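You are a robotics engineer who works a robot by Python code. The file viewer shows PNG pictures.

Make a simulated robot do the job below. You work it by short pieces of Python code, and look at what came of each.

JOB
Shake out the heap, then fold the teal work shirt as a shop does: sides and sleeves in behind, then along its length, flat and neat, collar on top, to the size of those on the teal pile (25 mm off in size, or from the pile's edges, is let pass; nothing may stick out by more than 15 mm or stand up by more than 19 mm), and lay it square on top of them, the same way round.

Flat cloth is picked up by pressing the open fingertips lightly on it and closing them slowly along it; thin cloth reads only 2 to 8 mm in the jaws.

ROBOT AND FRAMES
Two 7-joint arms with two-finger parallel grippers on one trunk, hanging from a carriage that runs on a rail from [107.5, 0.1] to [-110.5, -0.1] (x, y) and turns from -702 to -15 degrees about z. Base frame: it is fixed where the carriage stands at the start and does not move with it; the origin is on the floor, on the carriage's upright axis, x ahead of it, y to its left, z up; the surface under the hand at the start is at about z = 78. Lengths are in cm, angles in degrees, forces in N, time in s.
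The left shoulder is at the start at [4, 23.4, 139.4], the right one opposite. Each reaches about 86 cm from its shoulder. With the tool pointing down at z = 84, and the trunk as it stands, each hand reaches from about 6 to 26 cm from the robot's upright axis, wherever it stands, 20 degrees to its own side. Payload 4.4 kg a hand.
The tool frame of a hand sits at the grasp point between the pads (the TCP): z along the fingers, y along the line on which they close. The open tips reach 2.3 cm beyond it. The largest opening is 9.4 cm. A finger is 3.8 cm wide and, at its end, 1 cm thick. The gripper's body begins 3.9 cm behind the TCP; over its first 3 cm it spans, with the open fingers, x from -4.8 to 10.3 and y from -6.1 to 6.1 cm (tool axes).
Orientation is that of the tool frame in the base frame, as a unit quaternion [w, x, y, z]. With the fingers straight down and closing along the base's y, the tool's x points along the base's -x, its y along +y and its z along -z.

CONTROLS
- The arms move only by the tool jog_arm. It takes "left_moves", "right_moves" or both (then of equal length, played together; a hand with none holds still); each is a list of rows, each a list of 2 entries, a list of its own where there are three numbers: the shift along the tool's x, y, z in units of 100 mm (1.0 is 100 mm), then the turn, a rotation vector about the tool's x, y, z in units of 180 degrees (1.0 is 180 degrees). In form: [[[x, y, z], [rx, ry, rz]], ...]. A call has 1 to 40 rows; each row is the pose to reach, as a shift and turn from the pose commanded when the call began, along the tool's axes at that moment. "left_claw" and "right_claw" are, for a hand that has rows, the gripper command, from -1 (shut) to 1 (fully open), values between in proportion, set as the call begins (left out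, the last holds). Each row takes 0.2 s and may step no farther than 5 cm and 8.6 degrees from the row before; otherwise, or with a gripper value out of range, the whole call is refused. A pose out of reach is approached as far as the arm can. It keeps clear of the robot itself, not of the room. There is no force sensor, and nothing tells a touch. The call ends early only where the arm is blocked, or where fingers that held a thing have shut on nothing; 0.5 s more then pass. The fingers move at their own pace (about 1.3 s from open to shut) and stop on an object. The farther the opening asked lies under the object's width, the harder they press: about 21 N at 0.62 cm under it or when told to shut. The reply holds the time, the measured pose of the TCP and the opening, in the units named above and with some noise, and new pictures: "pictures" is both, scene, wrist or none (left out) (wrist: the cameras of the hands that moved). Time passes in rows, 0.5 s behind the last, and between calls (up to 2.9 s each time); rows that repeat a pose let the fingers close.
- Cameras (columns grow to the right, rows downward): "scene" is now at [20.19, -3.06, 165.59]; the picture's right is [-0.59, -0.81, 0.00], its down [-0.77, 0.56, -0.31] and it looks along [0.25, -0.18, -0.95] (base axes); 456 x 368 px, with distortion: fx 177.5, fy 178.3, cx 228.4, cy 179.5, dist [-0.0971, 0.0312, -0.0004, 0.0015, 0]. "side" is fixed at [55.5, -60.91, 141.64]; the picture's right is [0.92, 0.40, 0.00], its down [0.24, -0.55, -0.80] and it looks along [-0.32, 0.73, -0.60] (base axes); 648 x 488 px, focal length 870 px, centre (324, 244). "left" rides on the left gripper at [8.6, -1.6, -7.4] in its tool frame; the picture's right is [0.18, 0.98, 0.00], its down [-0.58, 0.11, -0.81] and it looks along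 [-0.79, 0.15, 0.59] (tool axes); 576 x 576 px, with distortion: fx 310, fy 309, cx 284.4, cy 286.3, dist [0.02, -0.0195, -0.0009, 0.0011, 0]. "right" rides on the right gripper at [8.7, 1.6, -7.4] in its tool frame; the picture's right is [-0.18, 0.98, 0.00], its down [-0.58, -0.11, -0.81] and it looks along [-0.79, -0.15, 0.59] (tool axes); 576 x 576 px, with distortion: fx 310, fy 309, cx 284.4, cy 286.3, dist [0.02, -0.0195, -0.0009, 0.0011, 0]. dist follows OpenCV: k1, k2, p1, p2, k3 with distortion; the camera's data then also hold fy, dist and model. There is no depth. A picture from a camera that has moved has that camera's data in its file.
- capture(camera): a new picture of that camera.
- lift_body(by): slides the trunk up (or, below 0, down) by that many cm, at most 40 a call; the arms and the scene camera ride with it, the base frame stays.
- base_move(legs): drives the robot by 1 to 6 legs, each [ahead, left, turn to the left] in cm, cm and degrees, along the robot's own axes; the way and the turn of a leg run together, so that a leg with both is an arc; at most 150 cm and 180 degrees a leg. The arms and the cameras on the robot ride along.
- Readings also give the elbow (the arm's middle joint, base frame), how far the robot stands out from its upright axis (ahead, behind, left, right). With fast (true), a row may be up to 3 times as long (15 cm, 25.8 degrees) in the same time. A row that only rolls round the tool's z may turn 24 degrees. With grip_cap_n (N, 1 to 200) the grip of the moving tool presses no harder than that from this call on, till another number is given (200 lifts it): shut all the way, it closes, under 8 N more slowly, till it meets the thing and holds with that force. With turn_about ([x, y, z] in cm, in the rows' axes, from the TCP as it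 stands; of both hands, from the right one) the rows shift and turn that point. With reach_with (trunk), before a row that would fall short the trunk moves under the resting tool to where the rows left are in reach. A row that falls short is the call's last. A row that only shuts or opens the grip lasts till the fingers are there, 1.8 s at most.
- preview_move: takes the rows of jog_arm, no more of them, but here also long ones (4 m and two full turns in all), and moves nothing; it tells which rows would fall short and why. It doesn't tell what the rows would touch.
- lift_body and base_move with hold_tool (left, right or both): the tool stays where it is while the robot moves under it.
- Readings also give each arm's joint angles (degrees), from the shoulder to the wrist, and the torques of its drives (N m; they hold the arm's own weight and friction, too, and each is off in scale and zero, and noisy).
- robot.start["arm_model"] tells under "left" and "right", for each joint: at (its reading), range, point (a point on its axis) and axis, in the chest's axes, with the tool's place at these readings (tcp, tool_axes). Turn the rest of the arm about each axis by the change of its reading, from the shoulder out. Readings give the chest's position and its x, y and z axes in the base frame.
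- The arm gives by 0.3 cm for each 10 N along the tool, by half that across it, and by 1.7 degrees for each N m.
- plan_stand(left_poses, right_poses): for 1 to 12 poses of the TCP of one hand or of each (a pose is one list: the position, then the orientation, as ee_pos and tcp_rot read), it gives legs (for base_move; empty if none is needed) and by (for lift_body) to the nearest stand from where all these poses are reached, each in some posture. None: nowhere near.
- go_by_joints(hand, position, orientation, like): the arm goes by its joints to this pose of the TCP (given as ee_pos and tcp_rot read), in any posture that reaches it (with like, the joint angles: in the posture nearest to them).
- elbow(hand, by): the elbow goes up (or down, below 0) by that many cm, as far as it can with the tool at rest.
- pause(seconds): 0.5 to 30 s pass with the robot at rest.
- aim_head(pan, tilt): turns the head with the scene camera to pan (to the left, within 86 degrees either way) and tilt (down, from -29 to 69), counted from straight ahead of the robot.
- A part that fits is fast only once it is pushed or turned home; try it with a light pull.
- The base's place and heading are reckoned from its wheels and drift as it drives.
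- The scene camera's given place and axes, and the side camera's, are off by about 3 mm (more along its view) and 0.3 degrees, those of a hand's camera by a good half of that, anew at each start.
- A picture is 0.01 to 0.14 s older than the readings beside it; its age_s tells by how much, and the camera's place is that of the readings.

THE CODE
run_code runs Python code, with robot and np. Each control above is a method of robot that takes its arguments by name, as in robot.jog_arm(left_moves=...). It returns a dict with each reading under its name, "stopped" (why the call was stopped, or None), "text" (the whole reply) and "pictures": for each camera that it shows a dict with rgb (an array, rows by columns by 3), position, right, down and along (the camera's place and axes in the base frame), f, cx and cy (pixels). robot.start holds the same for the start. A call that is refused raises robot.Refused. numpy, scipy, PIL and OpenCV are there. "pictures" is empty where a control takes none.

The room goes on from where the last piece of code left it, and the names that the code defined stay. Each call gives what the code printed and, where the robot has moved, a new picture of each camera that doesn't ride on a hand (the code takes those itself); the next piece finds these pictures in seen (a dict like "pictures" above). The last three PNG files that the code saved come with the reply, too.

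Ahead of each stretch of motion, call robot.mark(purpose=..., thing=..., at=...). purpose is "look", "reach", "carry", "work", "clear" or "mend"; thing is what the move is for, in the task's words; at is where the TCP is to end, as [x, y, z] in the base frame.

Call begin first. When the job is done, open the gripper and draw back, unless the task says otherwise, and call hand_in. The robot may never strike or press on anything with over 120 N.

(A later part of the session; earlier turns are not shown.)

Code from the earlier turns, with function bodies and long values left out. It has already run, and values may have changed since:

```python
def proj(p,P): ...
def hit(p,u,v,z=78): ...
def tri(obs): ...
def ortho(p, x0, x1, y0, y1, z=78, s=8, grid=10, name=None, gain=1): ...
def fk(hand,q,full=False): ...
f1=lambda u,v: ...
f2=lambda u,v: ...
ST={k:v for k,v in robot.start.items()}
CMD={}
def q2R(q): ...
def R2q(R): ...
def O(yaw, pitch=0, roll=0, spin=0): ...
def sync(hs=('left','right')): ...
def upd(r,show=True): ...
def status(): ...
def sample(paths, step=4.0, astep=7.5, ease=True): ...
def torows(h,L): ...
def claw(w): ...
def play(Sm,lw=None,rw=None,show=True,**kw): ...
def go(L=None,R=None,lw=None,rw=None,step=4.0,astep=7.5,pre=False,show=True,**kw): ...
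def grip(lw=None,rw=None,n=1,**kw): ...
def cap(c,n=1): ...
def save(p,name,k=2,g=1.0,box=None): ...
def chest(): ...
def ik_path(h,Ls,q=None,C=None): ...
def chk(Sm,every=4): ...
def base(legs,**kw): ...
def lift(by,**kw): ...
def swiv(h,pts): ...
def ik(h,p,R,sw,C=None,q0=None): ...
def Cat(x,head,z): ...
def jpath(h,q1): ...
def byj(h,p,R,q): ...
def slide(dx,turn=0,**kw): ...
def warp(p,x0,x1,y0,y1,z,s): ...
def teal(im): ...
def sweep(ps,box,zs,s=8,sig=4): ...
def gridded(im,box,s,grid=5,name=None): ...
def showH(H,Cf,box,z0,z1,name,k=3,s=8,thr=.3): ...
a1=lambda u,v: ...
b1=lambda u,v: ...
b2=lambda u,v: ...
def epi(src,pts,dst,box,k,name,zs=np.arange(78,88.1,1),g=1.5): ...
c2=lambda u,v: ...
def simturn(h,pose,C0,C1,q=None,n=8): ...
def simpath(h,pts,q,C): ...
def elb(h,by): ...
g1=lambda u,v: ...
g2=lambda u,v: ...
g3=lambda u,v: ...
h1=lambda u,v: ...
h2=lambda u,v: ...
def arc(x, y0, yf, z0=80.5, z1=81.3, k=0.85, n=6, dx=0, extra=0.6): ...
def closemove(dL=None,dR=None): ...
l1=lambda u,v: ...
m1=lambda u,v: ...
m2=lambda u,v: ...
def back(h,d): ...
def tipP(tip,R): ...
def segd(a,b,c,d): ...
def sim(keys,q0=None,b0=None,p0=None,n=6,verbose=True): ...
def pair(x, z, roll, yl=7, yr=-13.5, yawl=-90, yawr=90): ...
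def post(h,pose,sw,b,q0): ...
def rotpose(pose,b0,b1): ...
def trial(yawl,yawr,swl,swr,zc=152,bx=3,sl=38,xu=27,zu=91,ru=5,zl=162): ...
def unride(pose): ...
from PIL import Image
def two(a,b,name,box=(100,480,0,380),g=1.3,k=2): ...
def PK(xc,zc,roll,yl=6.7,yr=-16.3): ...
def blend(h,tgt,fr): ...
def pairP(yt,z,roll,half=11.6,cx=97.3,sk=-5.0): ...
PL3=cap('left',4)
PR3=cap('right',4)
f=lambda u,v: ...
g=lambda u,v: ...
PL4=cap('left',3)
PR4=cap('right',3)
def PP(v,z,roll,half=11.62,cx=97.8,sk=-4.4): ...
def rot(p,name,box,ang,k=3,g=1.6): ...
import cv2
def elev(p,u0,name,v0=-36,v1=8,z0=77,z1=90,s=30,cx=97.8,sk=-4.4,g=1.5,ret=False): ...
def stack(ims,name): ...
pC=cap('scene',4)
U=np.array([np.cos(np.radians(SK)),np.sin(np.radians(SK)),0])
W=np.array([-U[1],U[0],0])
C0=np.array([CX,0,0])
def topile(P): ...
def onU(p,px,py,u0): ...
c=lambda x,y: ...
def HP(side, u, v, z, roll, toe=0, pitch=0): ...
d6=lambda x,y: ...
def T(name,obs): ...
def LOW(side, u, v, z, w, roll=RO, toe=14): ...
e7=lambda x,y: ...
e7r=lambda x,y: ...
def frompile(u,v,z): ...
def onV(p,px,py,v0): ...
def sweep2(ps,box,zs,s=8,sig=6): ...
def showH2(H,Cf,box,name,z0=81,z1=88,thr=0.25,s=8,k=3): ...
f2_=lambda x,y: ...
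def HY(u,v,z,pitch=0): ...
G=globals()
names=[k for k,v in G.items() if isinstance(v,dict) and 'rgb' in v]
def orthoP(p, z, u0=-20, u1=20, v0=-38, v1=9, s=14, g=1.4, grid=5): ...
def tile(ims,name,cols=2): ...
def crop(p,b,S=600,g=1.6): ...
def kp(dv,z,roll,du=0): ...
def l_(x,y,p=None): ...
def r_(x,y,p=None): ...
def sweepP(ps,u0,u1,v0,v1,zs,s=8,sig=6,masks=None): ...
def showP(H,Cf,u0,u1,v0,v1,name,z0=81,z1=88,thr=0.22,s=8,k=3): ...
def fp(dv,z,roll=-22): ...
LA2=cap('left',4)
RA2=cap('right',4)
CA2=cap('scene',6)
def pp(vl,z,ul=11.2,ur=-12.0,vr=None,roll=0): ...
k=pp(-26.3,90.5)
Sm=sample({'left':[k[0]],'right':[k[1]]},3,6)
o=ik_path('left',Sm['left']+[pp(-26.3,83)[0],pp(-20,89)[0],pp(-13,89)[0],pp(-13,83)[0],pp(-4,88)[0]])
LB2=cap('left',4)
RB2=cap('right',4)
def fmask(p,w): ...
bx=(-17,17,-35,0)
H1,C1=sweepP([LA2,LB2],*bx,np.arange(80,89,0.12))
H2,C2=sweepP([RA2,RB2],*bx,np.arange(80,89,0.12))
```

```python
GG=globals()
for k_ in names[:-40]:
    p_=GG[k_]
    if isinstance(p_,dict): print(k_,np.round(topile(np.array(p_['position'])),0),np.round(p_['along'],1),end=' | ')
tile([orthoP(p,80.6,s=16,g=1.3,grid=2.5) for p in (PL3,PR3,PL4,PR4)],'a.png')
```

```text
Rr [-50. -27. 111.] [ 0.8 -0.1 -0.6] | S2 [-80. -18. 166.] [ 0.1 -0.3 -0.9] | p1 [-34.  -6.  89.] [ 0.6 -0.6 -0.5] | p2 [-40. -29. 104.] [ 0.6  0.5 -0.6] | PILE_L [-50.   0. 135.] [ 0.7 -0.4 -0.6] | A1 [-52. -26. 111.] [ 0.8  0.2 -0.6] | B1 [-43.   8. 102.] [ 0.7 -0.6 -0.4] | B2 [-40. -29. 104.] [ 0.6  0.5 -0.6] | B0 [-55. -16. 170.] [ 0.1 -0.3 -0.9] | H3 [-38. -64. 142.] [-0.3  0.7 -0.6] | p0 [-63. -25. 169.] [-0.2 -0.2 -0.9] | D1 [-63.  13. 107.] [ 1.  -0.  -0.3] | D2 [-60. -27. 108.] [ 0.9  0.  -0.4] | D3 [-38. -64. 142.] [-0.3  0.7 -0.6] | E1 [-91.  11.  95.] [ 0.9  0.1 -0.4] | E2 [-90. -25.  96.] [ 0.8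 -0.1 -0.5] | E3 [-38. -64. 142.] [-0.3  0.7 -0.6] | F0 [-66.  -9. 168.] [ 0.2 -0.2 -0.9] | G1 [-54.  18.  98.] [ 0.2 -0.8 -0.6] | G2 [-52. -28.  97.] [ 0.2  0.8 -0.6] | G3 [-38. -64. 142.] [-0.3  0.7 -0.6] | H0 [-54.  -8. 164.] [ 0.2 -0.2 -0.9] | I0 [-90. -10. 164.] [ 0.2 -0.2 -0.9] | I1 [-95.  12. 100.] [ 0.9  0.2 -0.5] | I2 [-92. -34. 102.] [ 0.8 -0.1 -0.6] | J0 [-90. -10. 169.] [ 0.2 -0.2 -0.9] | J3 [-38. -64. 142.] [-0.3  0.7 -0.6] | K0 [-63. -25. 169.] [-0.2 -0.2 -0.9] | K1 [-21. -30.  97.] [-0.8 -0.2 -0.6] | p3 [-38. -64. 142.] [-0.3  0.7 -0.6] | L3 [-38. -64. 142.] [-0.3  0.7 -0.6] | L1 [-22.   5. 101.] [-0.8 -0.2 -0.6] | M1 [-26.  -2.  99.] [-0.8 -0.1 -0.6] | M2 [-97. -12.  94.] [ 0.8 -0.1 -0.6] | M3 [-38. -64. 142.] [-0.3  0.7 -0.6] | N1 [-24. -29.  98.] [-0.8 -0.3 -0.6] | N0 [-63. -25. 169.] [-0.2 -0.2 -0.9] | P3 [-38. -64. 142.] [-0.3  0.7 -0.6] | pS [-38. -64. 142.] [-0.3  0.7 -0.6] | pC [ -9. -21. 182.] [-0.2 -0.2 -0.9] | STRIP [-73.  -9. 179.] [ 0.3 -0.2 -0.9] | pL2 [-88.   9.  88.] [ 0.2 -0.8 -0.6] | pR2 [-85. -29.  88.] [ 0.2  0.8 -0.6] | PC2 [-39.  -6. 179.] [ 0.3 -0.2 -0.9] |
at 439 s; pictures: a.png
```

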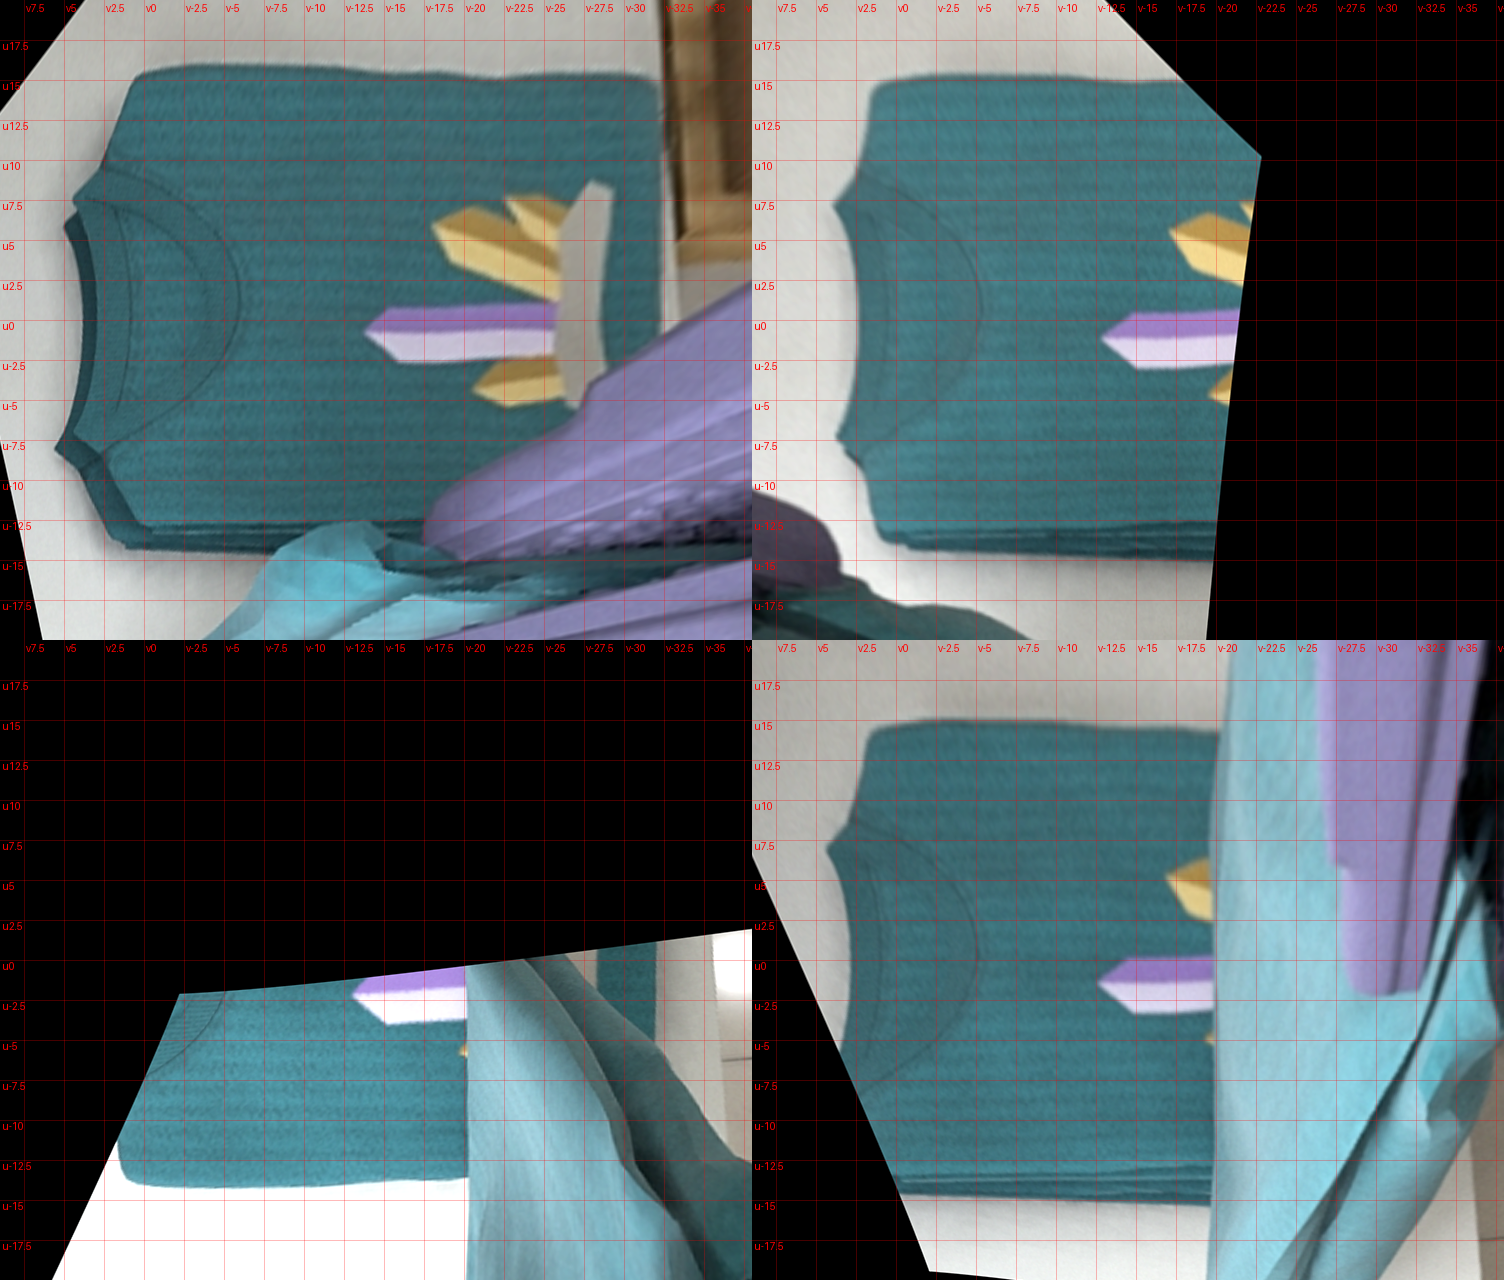

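```python
CB2=cap('scene',12)
def prof(p,v,z,us,dv=0.8):
    P=np.array([[C0+u*U+(v+d)*W+[0,0,z] for u in us] for d in np.linspace(-dv,dv,7)])
    uv=proj(p,P).astype(np.float32)
    return cv2.remap(p['rgb'].astype(np.float32),uv[...,0],uv[...,1],cv2.INTER_LINEAR).mean(0)
def edges(p,v,z):
    out=[]
    for sg in (1,-1):
        us=sg*np.arange(11.5,18.5,0.05);r=(prof(p,v,z,us)[:,0]/255)**2.2
        o=r[-25:].mean();i=np.percentile(r[:40],20);k=np.where(r<(o+i)/2)[0]
        r2=r**(1/2.2);k2=np.where(r2<(o**(1/2.2)+i**(1/2.2))/2)[0]
        out.append((us[k[-1]],us[k2[-1]]) if len(k) and len(k2) else (np.nan,np.nan))
    return out
for nm,p,z in(('now',CA2,82.5),('pile',pC,81.2)):
    for v in range(-2,-29,-3):
        e=edges(p,v,z);print(nm,v,np.round(e[0],2),np.round(e[1],2),'w lin %.2f gam %.2f'%(e[0][0]-e[1][0],e[0][1]-e[1][1]))
tile([orthoP(CB2,83,s=16,grid=2.5),orthoP(pC,81.2,s=16,grid=2.5)],'a.png')
```

```text
now -2 [14.15 14.  ] [-15.2 -14.9] w lin 29.35 gam 28.90
now -5 [14.1  13.85] [-15.6  -15.35] w lin 29.70 gam 29.20
now -8 [14.2  13.95] [-15.8 -15.6] w lin 30.00 gam 29.55
now -11 [14.3 14.1] [-15.85 -15.65] w lin 30.15 gam 29.75
now -14 [14.6  14.35] [-15.85 -15.7 ] w lin 30.45 gam 30.05
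now -17 [14.65 14.5 ] [-15.75 -15.5 ] w lin 30.40 gam 30.00
now -20 [14.65 14.5 ] [-15.8  -15.55] w lin 30.45 gam 30.05
now -23 [14.55 14.45] [-15.75 -15.55] w lin 30.30 gam 30.00
now -26 [14.25 14.15] [-15.55 -15.3 ] w lin 29.80 gam 29.45
pile -2 [15.05 14.85] [-15.1 -14.9] w lin 30.15 gam 29.75
pile -5 [15.1 14.9] [-15.25 -15.  ] w lin 30.35 gam 29.90
pile -8 [14.85 14.65] [-15.3 -15.1] w lin 30.15 gam 29.75
pile -11 [14.95 14.75] [-15.4  -15.15] w lin 30.35 gam 29.90
pile -14 [15.15 14.95] [-15.35 -15.15] w lin 30.50 gam 30.10
pile -17 [15.15 14.95] [-15.65 -15.45] w lin 30.80 gam 30.40
pile -20 [15.2  15.05] [-15.95 -15.75] w lin 31.15 gam 30.80
pile -23 [15.  14.8] [-16.15 -15.95] w lin 31.15 gam 30.75
pile -26 [14.55 14.4 ] [-15.5 -15.3] w lin 30.05 gam 29.70
at 439 s; pictures: a.png
```

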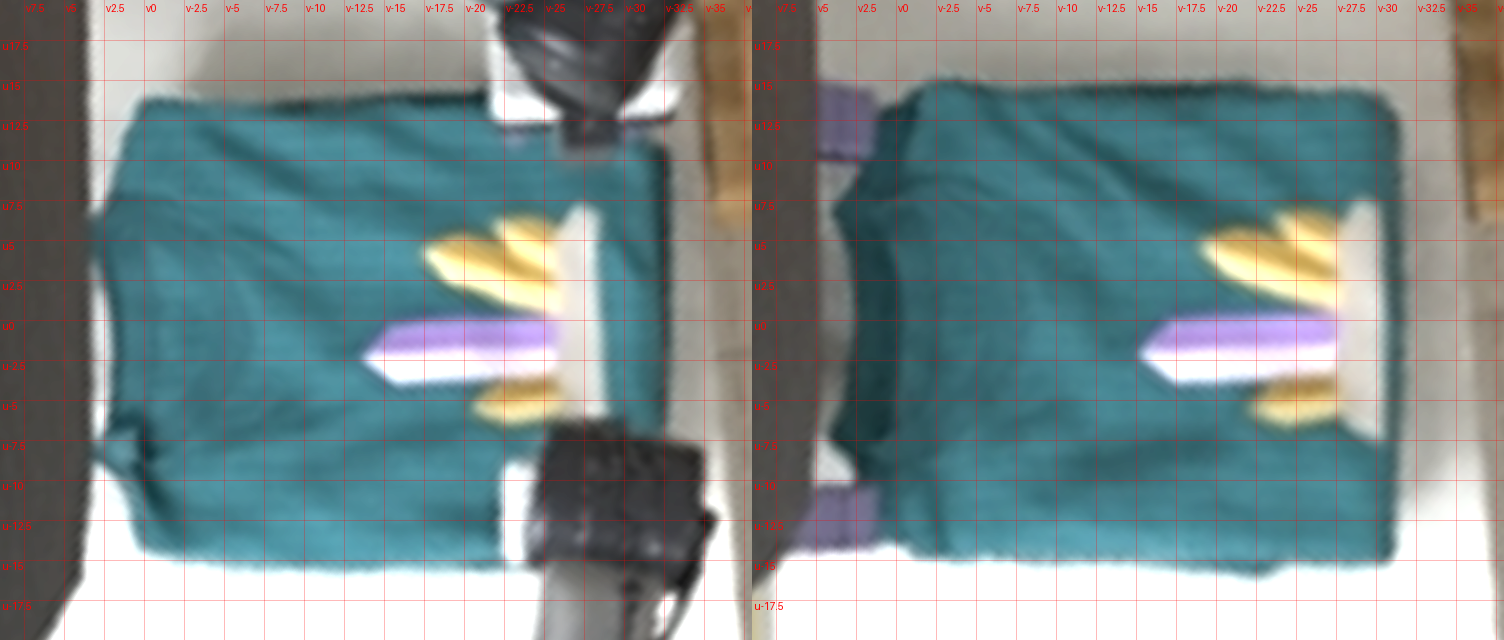

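```python
def EC(side,uc,v,zc,p,toe=0,roll=0):
    # place the finger's leading (inner) corner at (uc,v,zc)
    P,R=HP(side,uc,v,zc,roll,toe,p)
    return (np.array(P)+1.9*R.apply([1,0,0]),R)
for bx in (86.57,83):
  for pl in (0,8):
    print(bx,pl)
    keys=[dict(n='hov',L=EC('left',15.3,-20,88,pl),R=EC('right',-16.2,-20,88,10),b=[bx,-93.8,153]),
      dict(n='down',L=EC('left',15.3,-20,82.2,pl),R=EC('right',-16.2,-20,82.2,10)),
      dict(n='in',L=EC('left',13,-20,82.6,pl),R=EC('right',-13.7,-20,82.6,10)),
      dict(n='out2',L=EC('left',15.3,-11,82.6,pl),R=EC('right',-16.2,-11,82.6,10)),
      dict(n='up',L=EC('left',15,-11,88,pl),R=EC('right',-16.2,-11,88,10))]
    sim(keys)
```

```text
86.57 0
hov      d  25 |l err0.0 E[129, 3, 122] ymax3 xmax129 m38(q6) q[-22, 32, -27, 102, 17, -67, -59] |r err0.0 E[47, -11, 120] ymax-11 xmax53 m41(q6) q[16, 29, -87, 97, 20, -59, -9]
down     d  36 |l err0.0 E[127, 1, 120] ymax3 xmax129 m44(q1) q[-19, 28, -29, 88, 17, -59, -62] |r err0.0 E[49, -11, 119] ymax-11 xmax49 m48(q2) q[15, 25, -88, 83, 20, -50, -12]
in       d  31 |l err0.0 E[125, 2, 120] ymax2 xmax126 m47(q1) q[-18, 26, -29, 90, 14, -61, -61] |r err0.0 E[51, -11, 118] ymax-11 xmax51 m45(q2) q[15, 22, -88, 83, 20, -52, -11]
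out2     d  32 |l err0.0 E[128, 7, 123] ymax7 xmax128 m36(q1) q[-30, 30, -28, 94, 11, -53, -58] |r err0.0 E[49, -5, 118] ymax-5 xmax51 m46(q2) q[6, 27, -89, 89, 8, -52, -4]
up       d  35 |l err0.0 E[130, 9, 125] ymax9 xmax130 m31(q1) q[-35, 34, -26, 106, 11, -61, -55] |r err0.0 E[46, -5, 119] ymax-5 xmax48 m43(q4) q[7, 31, -89, 101, 8, -61, -3]
86.57 8
hov      d  25 |l err0.0 E[130, 3, 123] ymax3 xmax130 m39(q6) q[-23, 34, -25, 100, 28, -61, -65] |r err0.0 E[47, -11, 120] ymax-11 xmax53 m41(q6) q[16, 29, -87, 97, 20, -59, -9]
down     d  36 |l err0.0 E[128, 1, 121] ymax3 xmax130 m44(q1) q[-19, 30, -27, 86, 28, -53, -70] |r err0.0 E[49, -11, 119] ymax-11 xmax49 m48(q2) q[15, 25, -88, 83, 20, -50, -12]
in       d  31 |l err0.0 E[127, 2, 120] ymax2 xmax127 m47(q1) q[-19, 28, -28, 88, 25, -55, -68] |r err0.0 E[51, -11, 118] ymax-11 xmax51 m45(q2) q[15, 22, -88, 83, 20, -52, -11]
out2     d  32 |l err0.0 E[129, 7, 124] ymax7 xmax129 m36(q1) q[-30, 32, -26, 92, 23, -47, -67] |r err0.0 E[49, -5, 118] ymax-5 xmax51 m46(q2) q[6, 27, -89, 89, 8, -52, -4]
up       d  36 |l err0.0 E[131, 9, 126] ymax9 xmax131 m31(q1) q[-35, 35, -23, 105, 22, -54, -62] |r err0.0 E[46, -5, 119] ymax-5 xmax48 m43(q4) q[7, 31, -89, 101, 8, -61, -3]
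83 0
hov      d  25 |l err0.0 E[128, 3, 123] ymax3 xmax128 m38(q6) q[-24, 36, -24, 101, 21, -64, -62] |r err0.0 E[46, -11, 119] ymax-11 xmax53 m41(q6) q[16, 25, -88, 95, 19, -62, -8]
down     d  36 |l err0.0 E[125, 1, 121] ymax3 xmax127 m43(q1) q[-19, 31, -27, 87, 20, -56, -65] |r err0.0 E[49, -11, 118] ymax-11 xmax49 m43(q2) q[15, 20, -88, 81, 19, -52, -10]
in       d  31 |l err0.0 E[124, 2, 121] ymax2 xmax125 m46(q1) q[-20, 30, -27, 89, 18, -58, -63] |r err0.0 E[51, -11, 118] ymax-11 xmax51 m40(q2) q[15, 17, -88, 80, 19, -54, -10]
out2     d  32 |l err0.0 E[126, 7, 124] ymax7 xmax126 m35(q1) q[-31, 33, -25, 93, 15, -51, -61] |r err0.0 E[48, -6, 117] ymax-6 xmax50 m41(q2) q[6, 22, -90, 86, 8, -54, -3]
up       d  35 |l err0.0 E[129, 9, 127] ymax9 xmax129 m30(q1) q[-36, 37, -23, 105, 15, -57, -58] |r err0.0 E[46, -6, 118] ymax-6 xmax48 m45(q4) q[7, 26, -90, 99, 8, -63, -2]
83 8
hov      d  25 |l err0.0 E[129, 3, 124] ymax3 xmax129 m39(q6) q[-24, 38, -23, 99, 32, -58, -68] |r err0.0 E[46, -11, 119] ymax-11 xmax53 m41(q6) q[16, 25, -88, 95, 19, -62, -8]
down     d  36 |l err0.0 E[126, 1, 122] ymax3 xmax128 m43(q1) q[-19, 33, -25, 85, 33, -51, -74] |r err0.0 E[49, -11, 118] ymax-11 xmax49 m43(q2) q[15, 20, -88, 81, 19, -52, -10]
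in       d  31 |l err0.0 E[125, 2, 121] ymax2 xmax126 m46(q1) q[-20, 31, -26, 87, 30, -53, -71] |r err0.0 E[51, -11, 118] ymax-11 xmax51 m40(q2) q[15, 17, -88, 80, 19, -54, -10]
out2     d  32 |l err0.0 E[127, 7, 125] ymax7 xmax127 m35(q1) q[-31, 35, -24, 91, 28, -45, -70] |r err0.0 E[48, -6, 117] ymax-6 xmax50 m41(q2) q[6, 22, -90, 86, 8, -54, -3]
up       d  36 |l err0.0 E[130, 9, 127] ymax9 xmax130 m29(q1) q[-37, 38, -21, 103, 27, -51, -66] |r err0.0 E[46, -6, 118] ymax-6 xmax48 m45(q4) q[7, 26, -90, 99, 8, -63, -2]
at 439 s; pictures: none, as the robot has not moved
```

```python
def sd(ul,ur,v,z,pl=3,pr=8): return EC('left',ul,v,z,pl),EC('right',ur,v+0.5,z,pr)
K=[sd(14.6,-15.6,-23,87.3,1,5),sd(15.2,-16.1,-20.5,84.6),sd(15.2,-16.1,-20,82.15)]
Sm=sample({'left':[k[0] for k in K],'right':[k[1] for k in K]},2.5,6)
o=ik_path('left',Sm['left']);print([round(float(x[1][0]),1) for x in o]);assert max(x[1][0] for x in o)<129.4
robot.mark(purpose='reach',thing='teal work shirt (side folds)',at=[float(x) for x in K[-1][0][0]])
play(Sm)
LC2=cap('left',4);RC2=cap('right',4);two(LC2,RC2,'a.png',(0,576,0,340),1.6,1.35)
CC2=cap('scene',8);orthoP(CC2,83,s=16,grid=2.5).save('b.png')
```

```text
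[125.0, 126.3, 127.4, 128.0, 128.2, 127.5, 127.0]
t 441.1 stopped None base [86.57, 0.09, -93.8] chest z 153.01 out [27.0, 12.0, 48.0, 43.0]
  left [113.49, -21.22, 84.39] cmd [113.4 -21.3  84.3] z [-0.05  0.01 -1.  ] x [ 1.   -0.08 -0.05] w 5.47 elb [127.2, 1.2, 120.4] q [-18.3, 29.2, -28.7, 87.6, 20.4, -56.8, -64.1]
  right [78.08, -18.07, 84.15] cmd [ 78.1 -18.   84.2] z [ 0.13 -0.01 -0.99] x [-0.99  0.08 -0.13] w 5.47 elb [50.0, -10.5, 118.7] q [14.6, 24.1, -88.5, 83.3, 19.1, -53.1, -10.2]
at 441 s; pictures: scene, side, a.png, b.png
```

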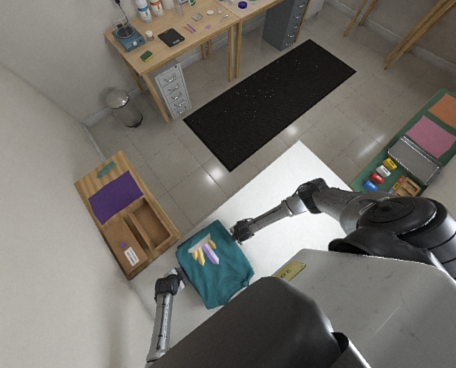

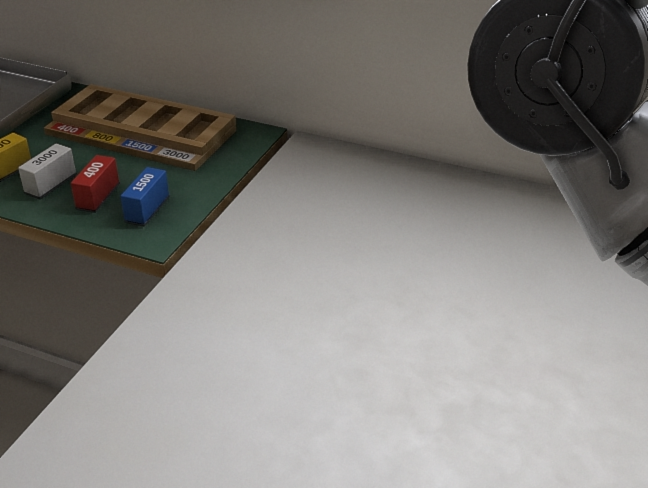

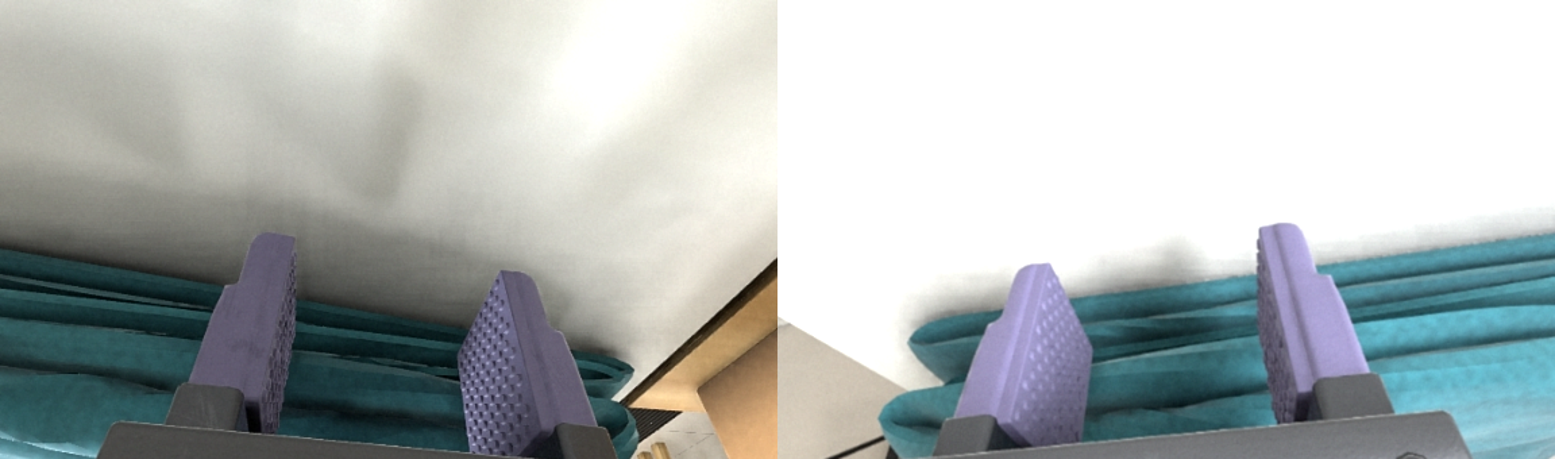

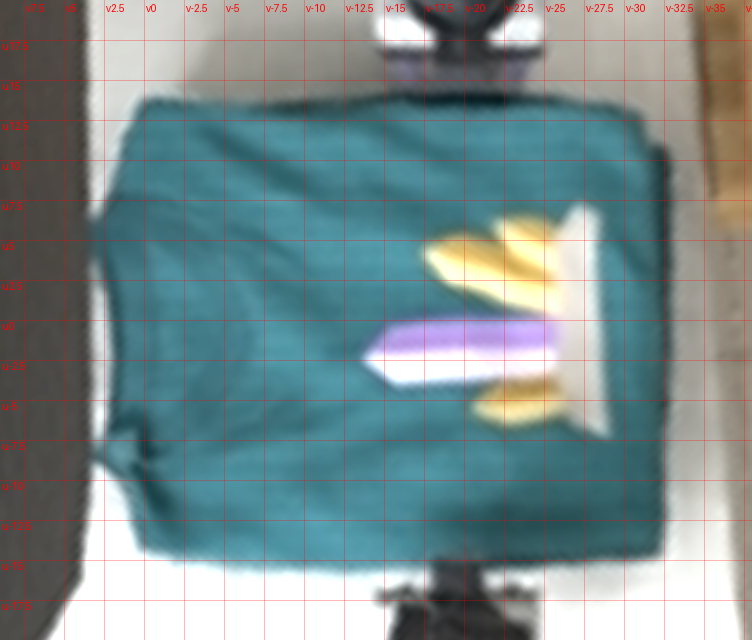

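```python
tile([elev(LC2,14.2,None,v0=-34,v1=-6,z0=77,z1=87,s=40,g=2.2),elev(RC2,-15.0,None,v0=-34,v1=-6,z0=77,z1=87,s=40,g=1.5)],'a.png',1)
print(topile(LC2['position']),topile(RC2['position']))
```

```text
[ 26.2 -18.4  91.4] [-27.7 -17.8  90.4]
at 441 s; pictures: a.png
```

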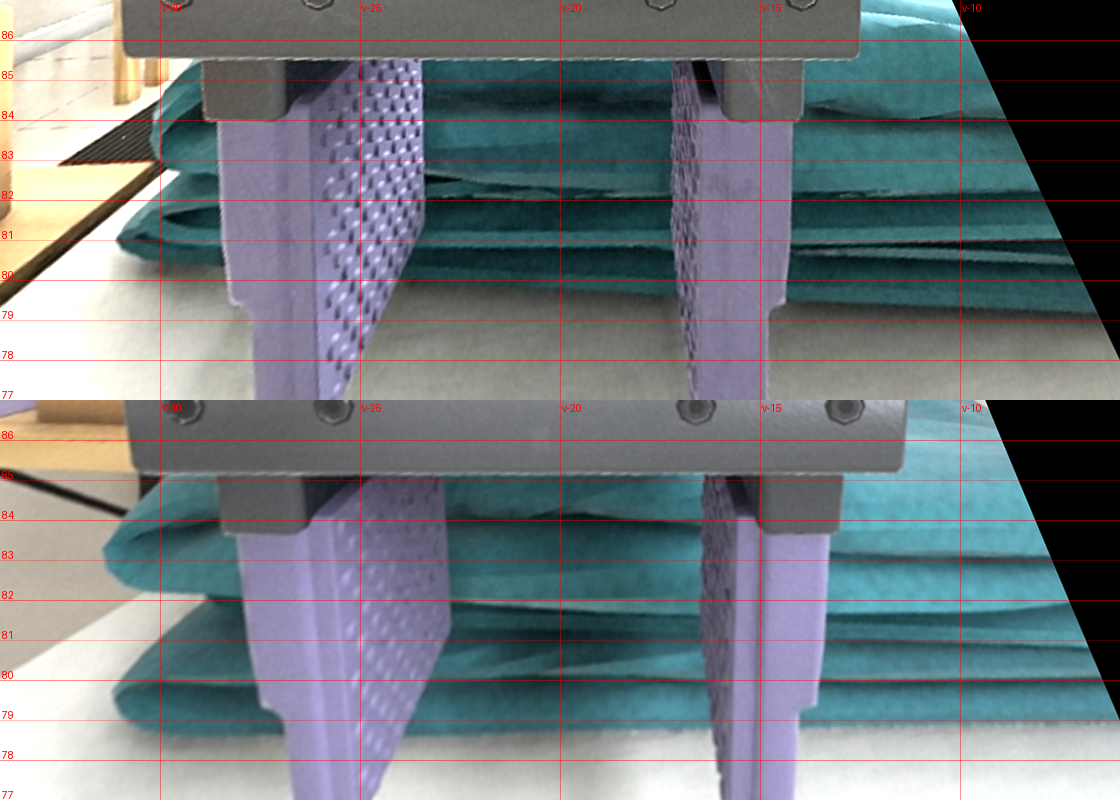

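```python
K=[sd(14.2,-15.0,-20,82.15),sd(12.9,-13.6,-20,82.7)]
robot.mark(purpose='work',thing='teal work shirt (ease the sides in)',at=[float(x) for x in K[-1][0][0]])
go(L=[k[0] for k in K],R=[k[1] for k in K],step=0.5)
CD2=cap('scene',8);LD2=cap('left',3);RD2=cap('right',3)
K=[sd(13.6,-14.3,-20,83.2),sd(15.2,-16.1,-19.5,83.2)]
go(L=[k[0] for k in K],R=[k[1] for k in K],step=1.0)
CE2=cap('scene',8);LE2=cap('left',3);RE2=cap('right',3)
tile([orthoP(p,83,s=14,grid=2.5) for p in (CC2,CD2,CE2)],'b.png')
tile([elev(p,u,None,v0=-34,v1=-6,z0=78,z1=87,s=28,g=g) for p,u,g in((LC2,14.2,2.2),(RC2,-15,1.5),(LD2,13,2.2),(RD2,-13.7,1.5),(LE2,14.2,2.2),(RE2,-15,1.5))],'a.png',2)
for nm,p in(('before',CC2),('pushed',CD2),('after',CE2)):
    print(nm,[(v,)+tuple(round(float(e[1]),2) for e in edges(p,v,82.5)) for v in (-5,-8,-11,-13,-27,-29)])
```

```text
t 442.7 stopped None base [86.57, 0.09, -93.8] chest z 153.01 out [27.0, 12.0, 48.0, 41.0]
  left [111.23, -21.03, 84.93] cmd [111.1 -21.1  84.9] z [-0.05  0.01 -1.  ] x [ 1.   -0.08 -0.05] w 5.47 elb [126.2, 1.5, 119.9] q [-18.3, 27.5, -29.6, 89.5, 17.8, -59.0, -62.0]
  right [80.6, -18.25, 84.7] cmd [ 80.5 -18.2  84.7] z [ 0.13 -0.01 -0.99] x [-0.99  0.08 -0.13] w 5.47 elb [51.7, -10.7, 118.2] q [14.6, 21.3, -88.3, 82.9, 18.5, -55.5, -9.5]
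t 444.2 stopped None base [86.57, 0.09, -93.8] chest z 152.95 out [27.0, 13.0, 49.0, 44.0]
  left [113.55, -20.72, 85.41] cmd [113.5 -20.8  85.4] z [-0.05  0.01 -1.  ] x [ 1.   -0.08 -0.05] w 5.47 elb [127.6, 2.1, 120.8] q [-20.0, 29.8, -27.7, 90.6, 20.1, -58.2, -63.7]
  right [78.13, -17.56, 85.22] cmd [ 78.1 -17.5  85.2] z [ 0.13 -0.01 -0.99] x [-0.99  0.08 -0.13] w 5.47 elb [49.3, -10.1, 118.8] q [14.1, 25.2, -88.2, 86.5, 18.2, -55.2, -9.5]
before [(-5, 13.85, -15.35), (-8, 13.9, -15.6), (-11, 14.1, -15.7), (-13, 14.3, -15.75), (-27, 14.05, -15.4), (-29, 13.8, -15.2)]
pushed [(-5, 13.75, -15.35), (-8, 13.8, -15.45), (-11, 13.9, -15.35), (-13, 13.85, -15.15), (-27, 13.95, -14.9), (-29, 13.8, -14.95)]
after [(-5, 13.85, -15.3), (-8, 13.85, -15.5), (-11, 13.95, -15.6), (-13, 14.0, -15.55), (-27, 13.95, -15.35), (-29, 13.85, -15.15)]
at 444 s; pictures: scene, side, b.png, a.png
```

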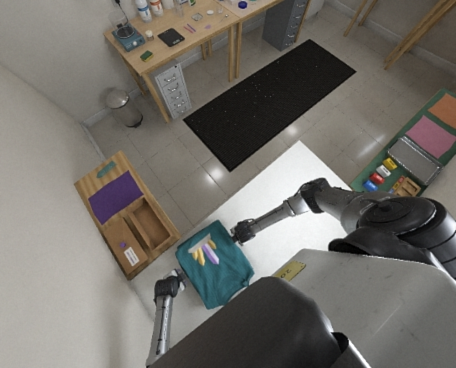

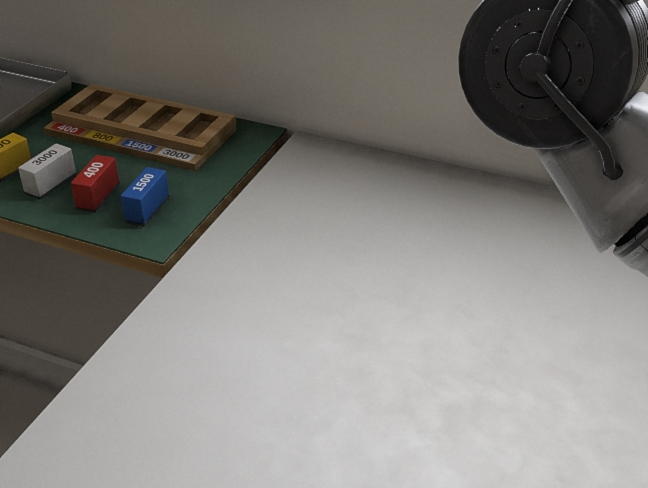

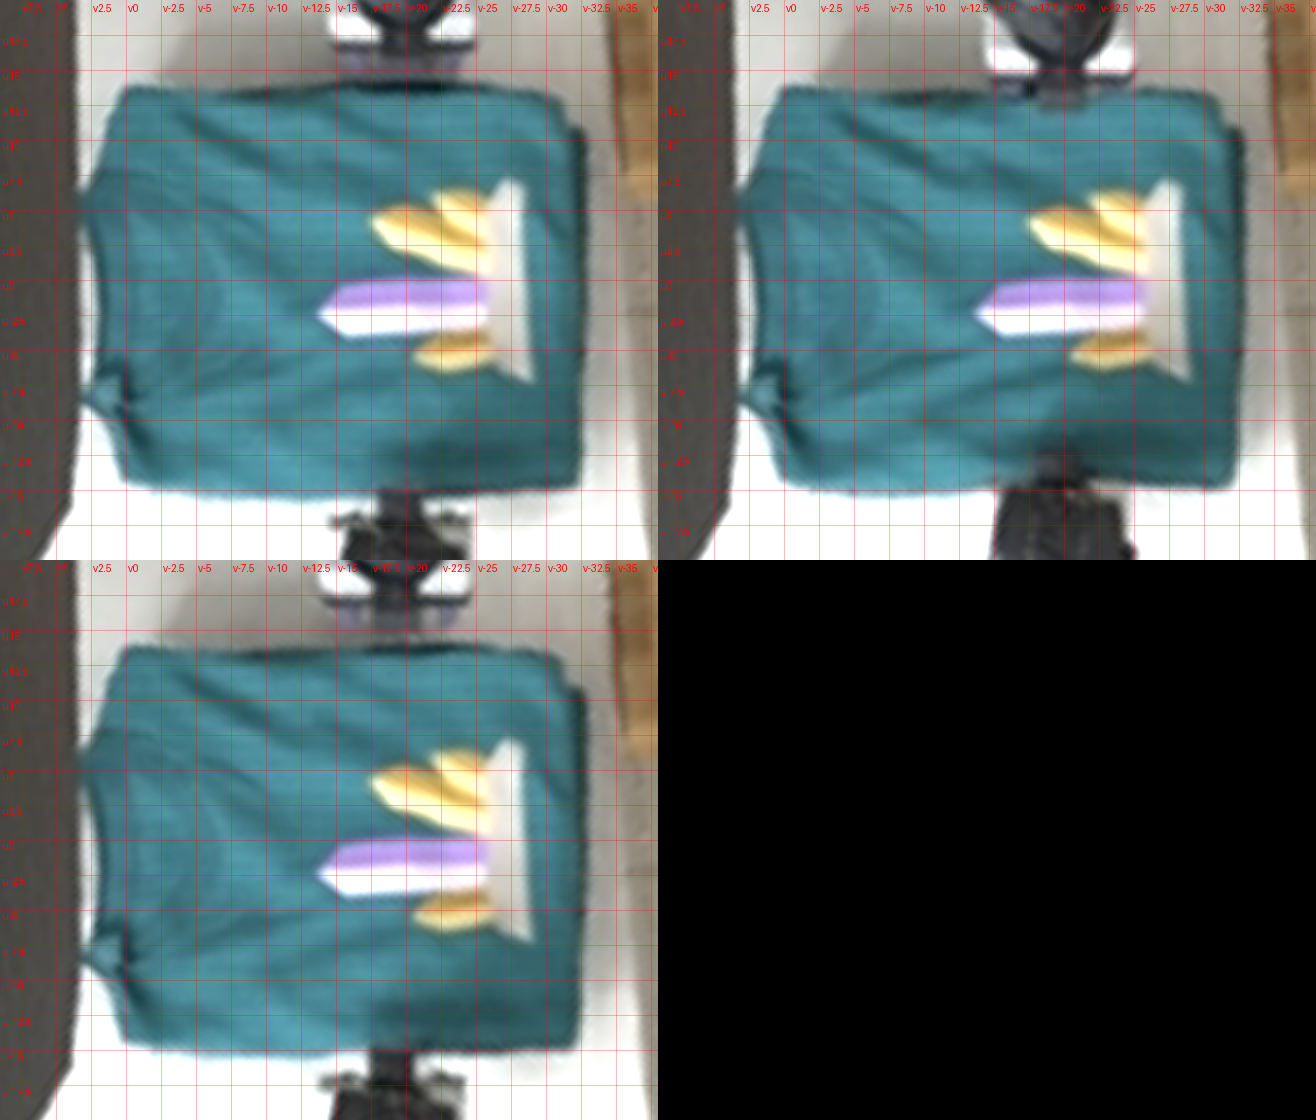

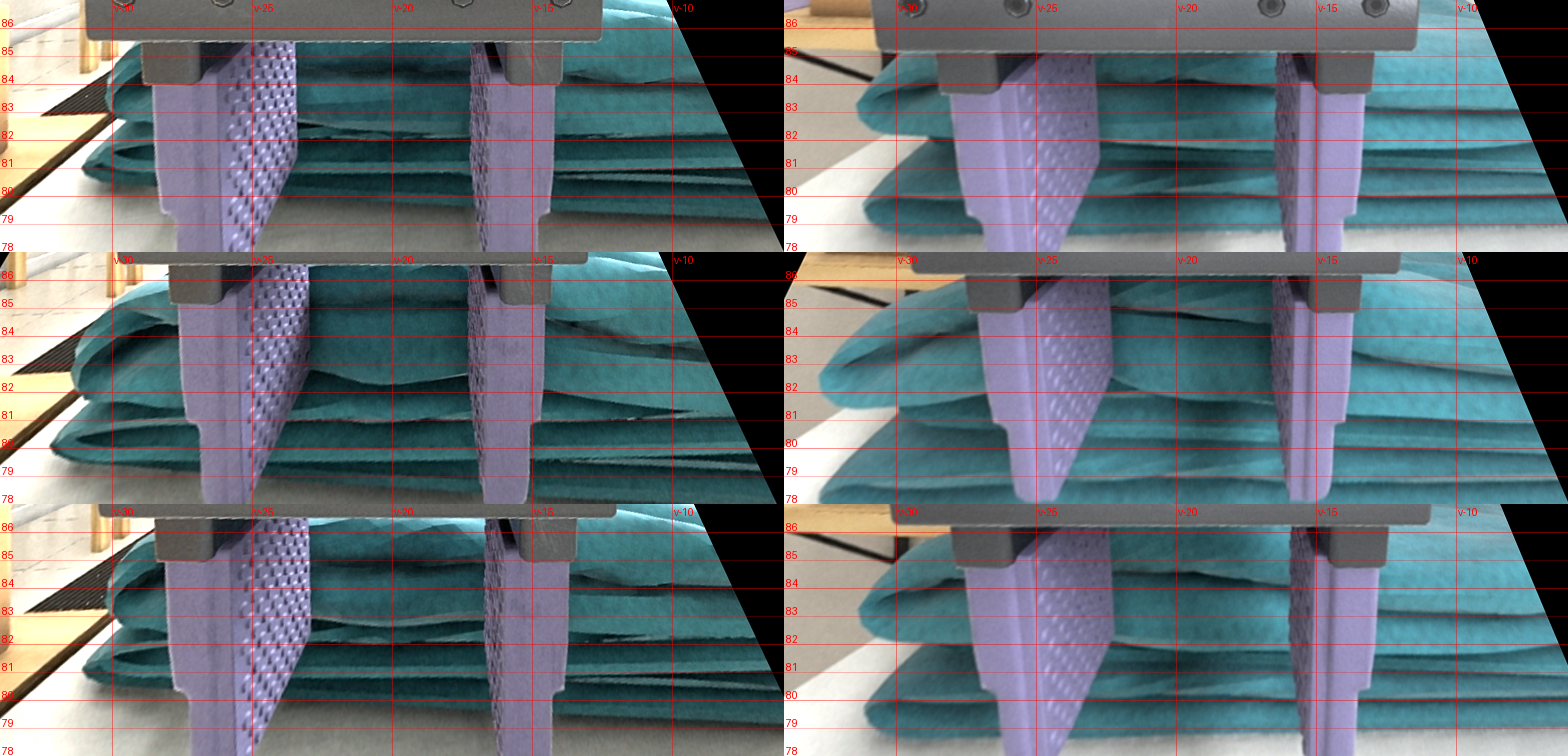

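```python
def edges2(p,v,z):
    out=[]
    for sg in (1,-1):
        us=sg*np.arange(11.5,17.0,0.05);c=prof(p,v,z,us);r=c[:,0]
        i=np.percentile(r[:35],30);j=np.argmax(r[40:])+40;o=r[max(40,j-3):j+3].mean()
        k=np.where(r[:j]<(o+min(i,r[:j].min()+10))/2)[0]
        out.append(round(float(us[k[-1]]),2) if len(k) else np.nan)
    return out
for v in range(-2,-31,-2):
    print(v,edges2(CA2,v,82.6),edges2(CC2,v,82.6),edges2(CE2,v,82.6))
```

```text
-2 [13.95, -14.9] [14.0, -14.9] [14.0, -14.9]
-4 [13.8, -15.1] [13.85, -15.15] [13.8, -15.1]
-6 [13.8, -15.4] [13.8, -15.45] [13.85, -15.35]
-8 [13.9, -15.55] [13.9, -15.55] [13.8, -15.45]
-10 [14.0, -15.65] [14.0, -15.6] [13.85, -15.5]
-12 [14.1, -15.7] [14.15, -15.75] [13.95, -15.55]
-14 [14.25, -15.65] [14.3, -15.65] [13.95, -15.35]
-16 [14.35, -15.5] [14.6, -15.45] [14.0, -15.05]
-18 [14.4, -15.5] [14.45, -15.5] [14.1, -15.25]
-20 [14.4, -15.55] [14.45, -13.8] [14.15, -15.4]
-22 [14.4, -15.55] [14.4, -15.55] [14.25, -15.3]
-24 [14.35, -15.5] [14.3, -15.55] [14.25, -15.35]
-26 [14.15, -15.3] [14.2, -15.35] [14.15, -15.35]
-28 [14.5, -15.1] [13.85, -15.2] [13.85, -15.2]
-30 [16.25, -15.05] [13.5, -15.1] [13.6, -15.1]
at 444 s; pictures: none, as the robot has not moved
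```

```python
def tp(ul,ur,v,z,zr=None): return HP('left',ul,v,z,0,0,0),HP('right',ur,v,z if zr is None else zr,0,0,0)
K=[sd(15.0,-15.9,-19.3,86.6,1,4),tp(12.5,-13.8,-18.8,88),tp(8.3,-9.7,-18.5,86.8),tp(8.0,-9.4,-18.5,84.5),tp(8.0,-9.4,-18.5,83.0)]
Sm=sample({'left':[k[0] for k in K],'right':[k[1] for k in K]},1.8,6)
o=ik_path('left',Sm['left']);print([round(float(x[1][0]),1) for x in o]);assert max(x[1][0] for x in o)<129.4
robot.mark(purpose='work',thing='teal work shirt (flatten and narrow the sides)',at=[float(x) for x in K[-1][0][0]])
n=len(Sm['left'])
k0=[i for i in range(n) if topile(Sm['left'][i][0])[0]<9.5][0]
play({h:Sm[h][:k0+1] for h in Sm},lw=8.5,rw=8.5,show=False)
LF2=cap('left',3);RF2=cap('right',3)
play({h:Sm[h][k0+1:] for h in Sm})
def defl(n=6):
    out={h:[] for h in('left','right')}
    for i in range(n):
        r=robot.capture(camera='scene')
        for h in out: out[h].append(np.array(r[h+'_ee_pos'])-CMD[h][0])
    return {h:np.round(np.mean(v,0),2) for h,v in out.items()}
try: print(defl())
except Exception as e: print(e,[k for k in ST if 'left' in k])
CF2=cap('scene',6);LG2=cap('left',3);RG2=cap('right',3);two(LG2,RG2,'a.png',(0,576,0,340),1.6,1.35)
```

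```text
[128.0, 128.5, 128.7, 127.9, 127.0, 125.9, 124.7, 123.5, 122.7, 122.0, 121.7]
t 447.3 stopped None base [86.57, 0.09, -93.8] chest z 152.97 out [27.0, 13.0, 43.0, 34.0]
  left [104.34, -19.02, 85.43] cmd [104.4 -19.1  85.3] z [ 0.  0. -1.] x [ 1.   -0.08  0.  ] w 8.47 elb [121.8, 2.9, 118.4] q [-19.1, 20.3, -33.1, 91.6, 6.2, -64.8, -55.3]
  right [87.05, -17.79, 85.38] cmd [ 87.  -17.7  85.3] z [ 0. -0. -1.] x [-1.    0.08 -0.  ] w 8.47 elb [58.8, -11.5, 116.8] q [14.5, 10.3, -89.3, 76.9, 15.8, -67.5, -6.1]
'left_ee_pos' ['left_ee_pos', 'left_tcp_rot', 'left_gripper_width', 'left_joint angles', 'left_joint torques', 'left_elbow', 'trunk travel left (down, up)', "left joints allow a turn about the tool's z of", 'left hand out of reach, approached as far as the arm can']
at 448 s; pictures: scene, side, a.png
```

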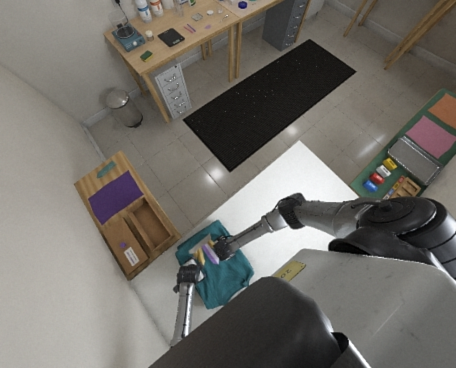

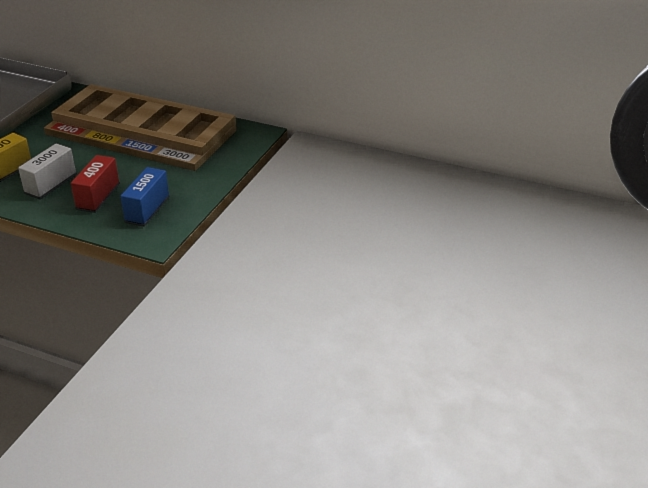

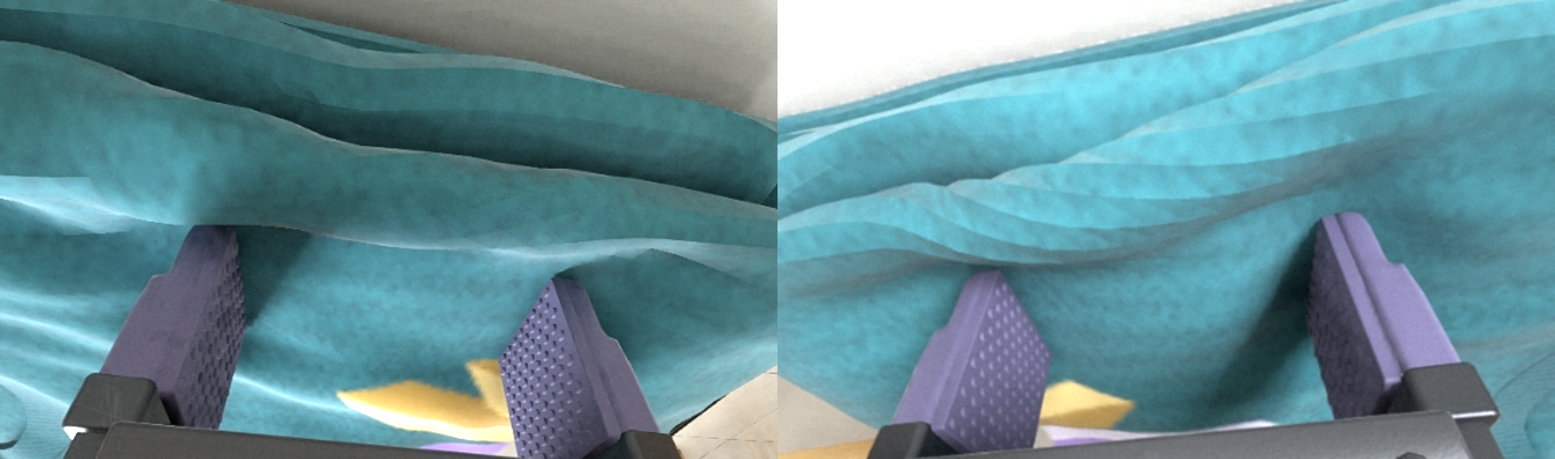

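```python
K=[tp(7.9,-9.3,-18.5,82.9,82.82),tp(6.8,-8.2,-18.5,82.88,82.8)]
go(L=[k[0] for k in K],R=[k[1] for k in K],step=0.35)
CG2=cap('scene',6);LH2=cap('left',3);RH2=cap('right',3);two(LH2,RH2,'a.png',(0,576,0,340),1.6,1.35)
tile([orthoP(p,82.5,u0=8,u1=17,v0=-30,v1=-8,s=34,g=1.9,grid=1) for p in (LG2,LH2)]+[orthoP(p,82.5,u0=-18,u1=-9,v0=-30,v1=-8,s=34,g=1.2,grid=1) for p in (RG2,RH2)],'b.png')
for v in (-4,-8,-11,-27,-29): print(v,edges2(CF2,v,82.6),edges2(CG2,v,82.6))
```

```text
t 449.4 stopped None base [86.57, 0.09, -93.8] chest z 152.95 out [27.0, 13.0, 42.0, 32.0]
  left [103.3, -18.97, 85.3] cmd [103.2 -19.   85.2] z [ 0.01  0.   -1.  ] x [ 1.   -0.08  0.01] w 8.47 elb [121.0, 2.9, 118.1] q [-18.7, 19.2, -33.7, 91.1, 5.0, -65.3, -54.8]
  right [88.14, -17.88, 85.22] cmd [ 88.2 -17.8  85.1] z [-0. -0. -1.] x [-1.    0.08  0.  ] w 8.47 elb [60.0, -11.5, 116.7] q [14.5, 8.5, -89.2, 75.0, 15.7, -67.7, -6.2]
-4 [13.7, -15.15] [13.7, -15.2]
-8 [13.85, -15.45] [15.8, -15.5]
-11 [14.9, -15.4] [13.65, -15.4]
-27 [13.8, -15.3] [13.8, -15.25]
-29 [13.7, -15.1] [13.75, -15.1]
at 451 s; pictures: scene, side, a.png, b.png
```

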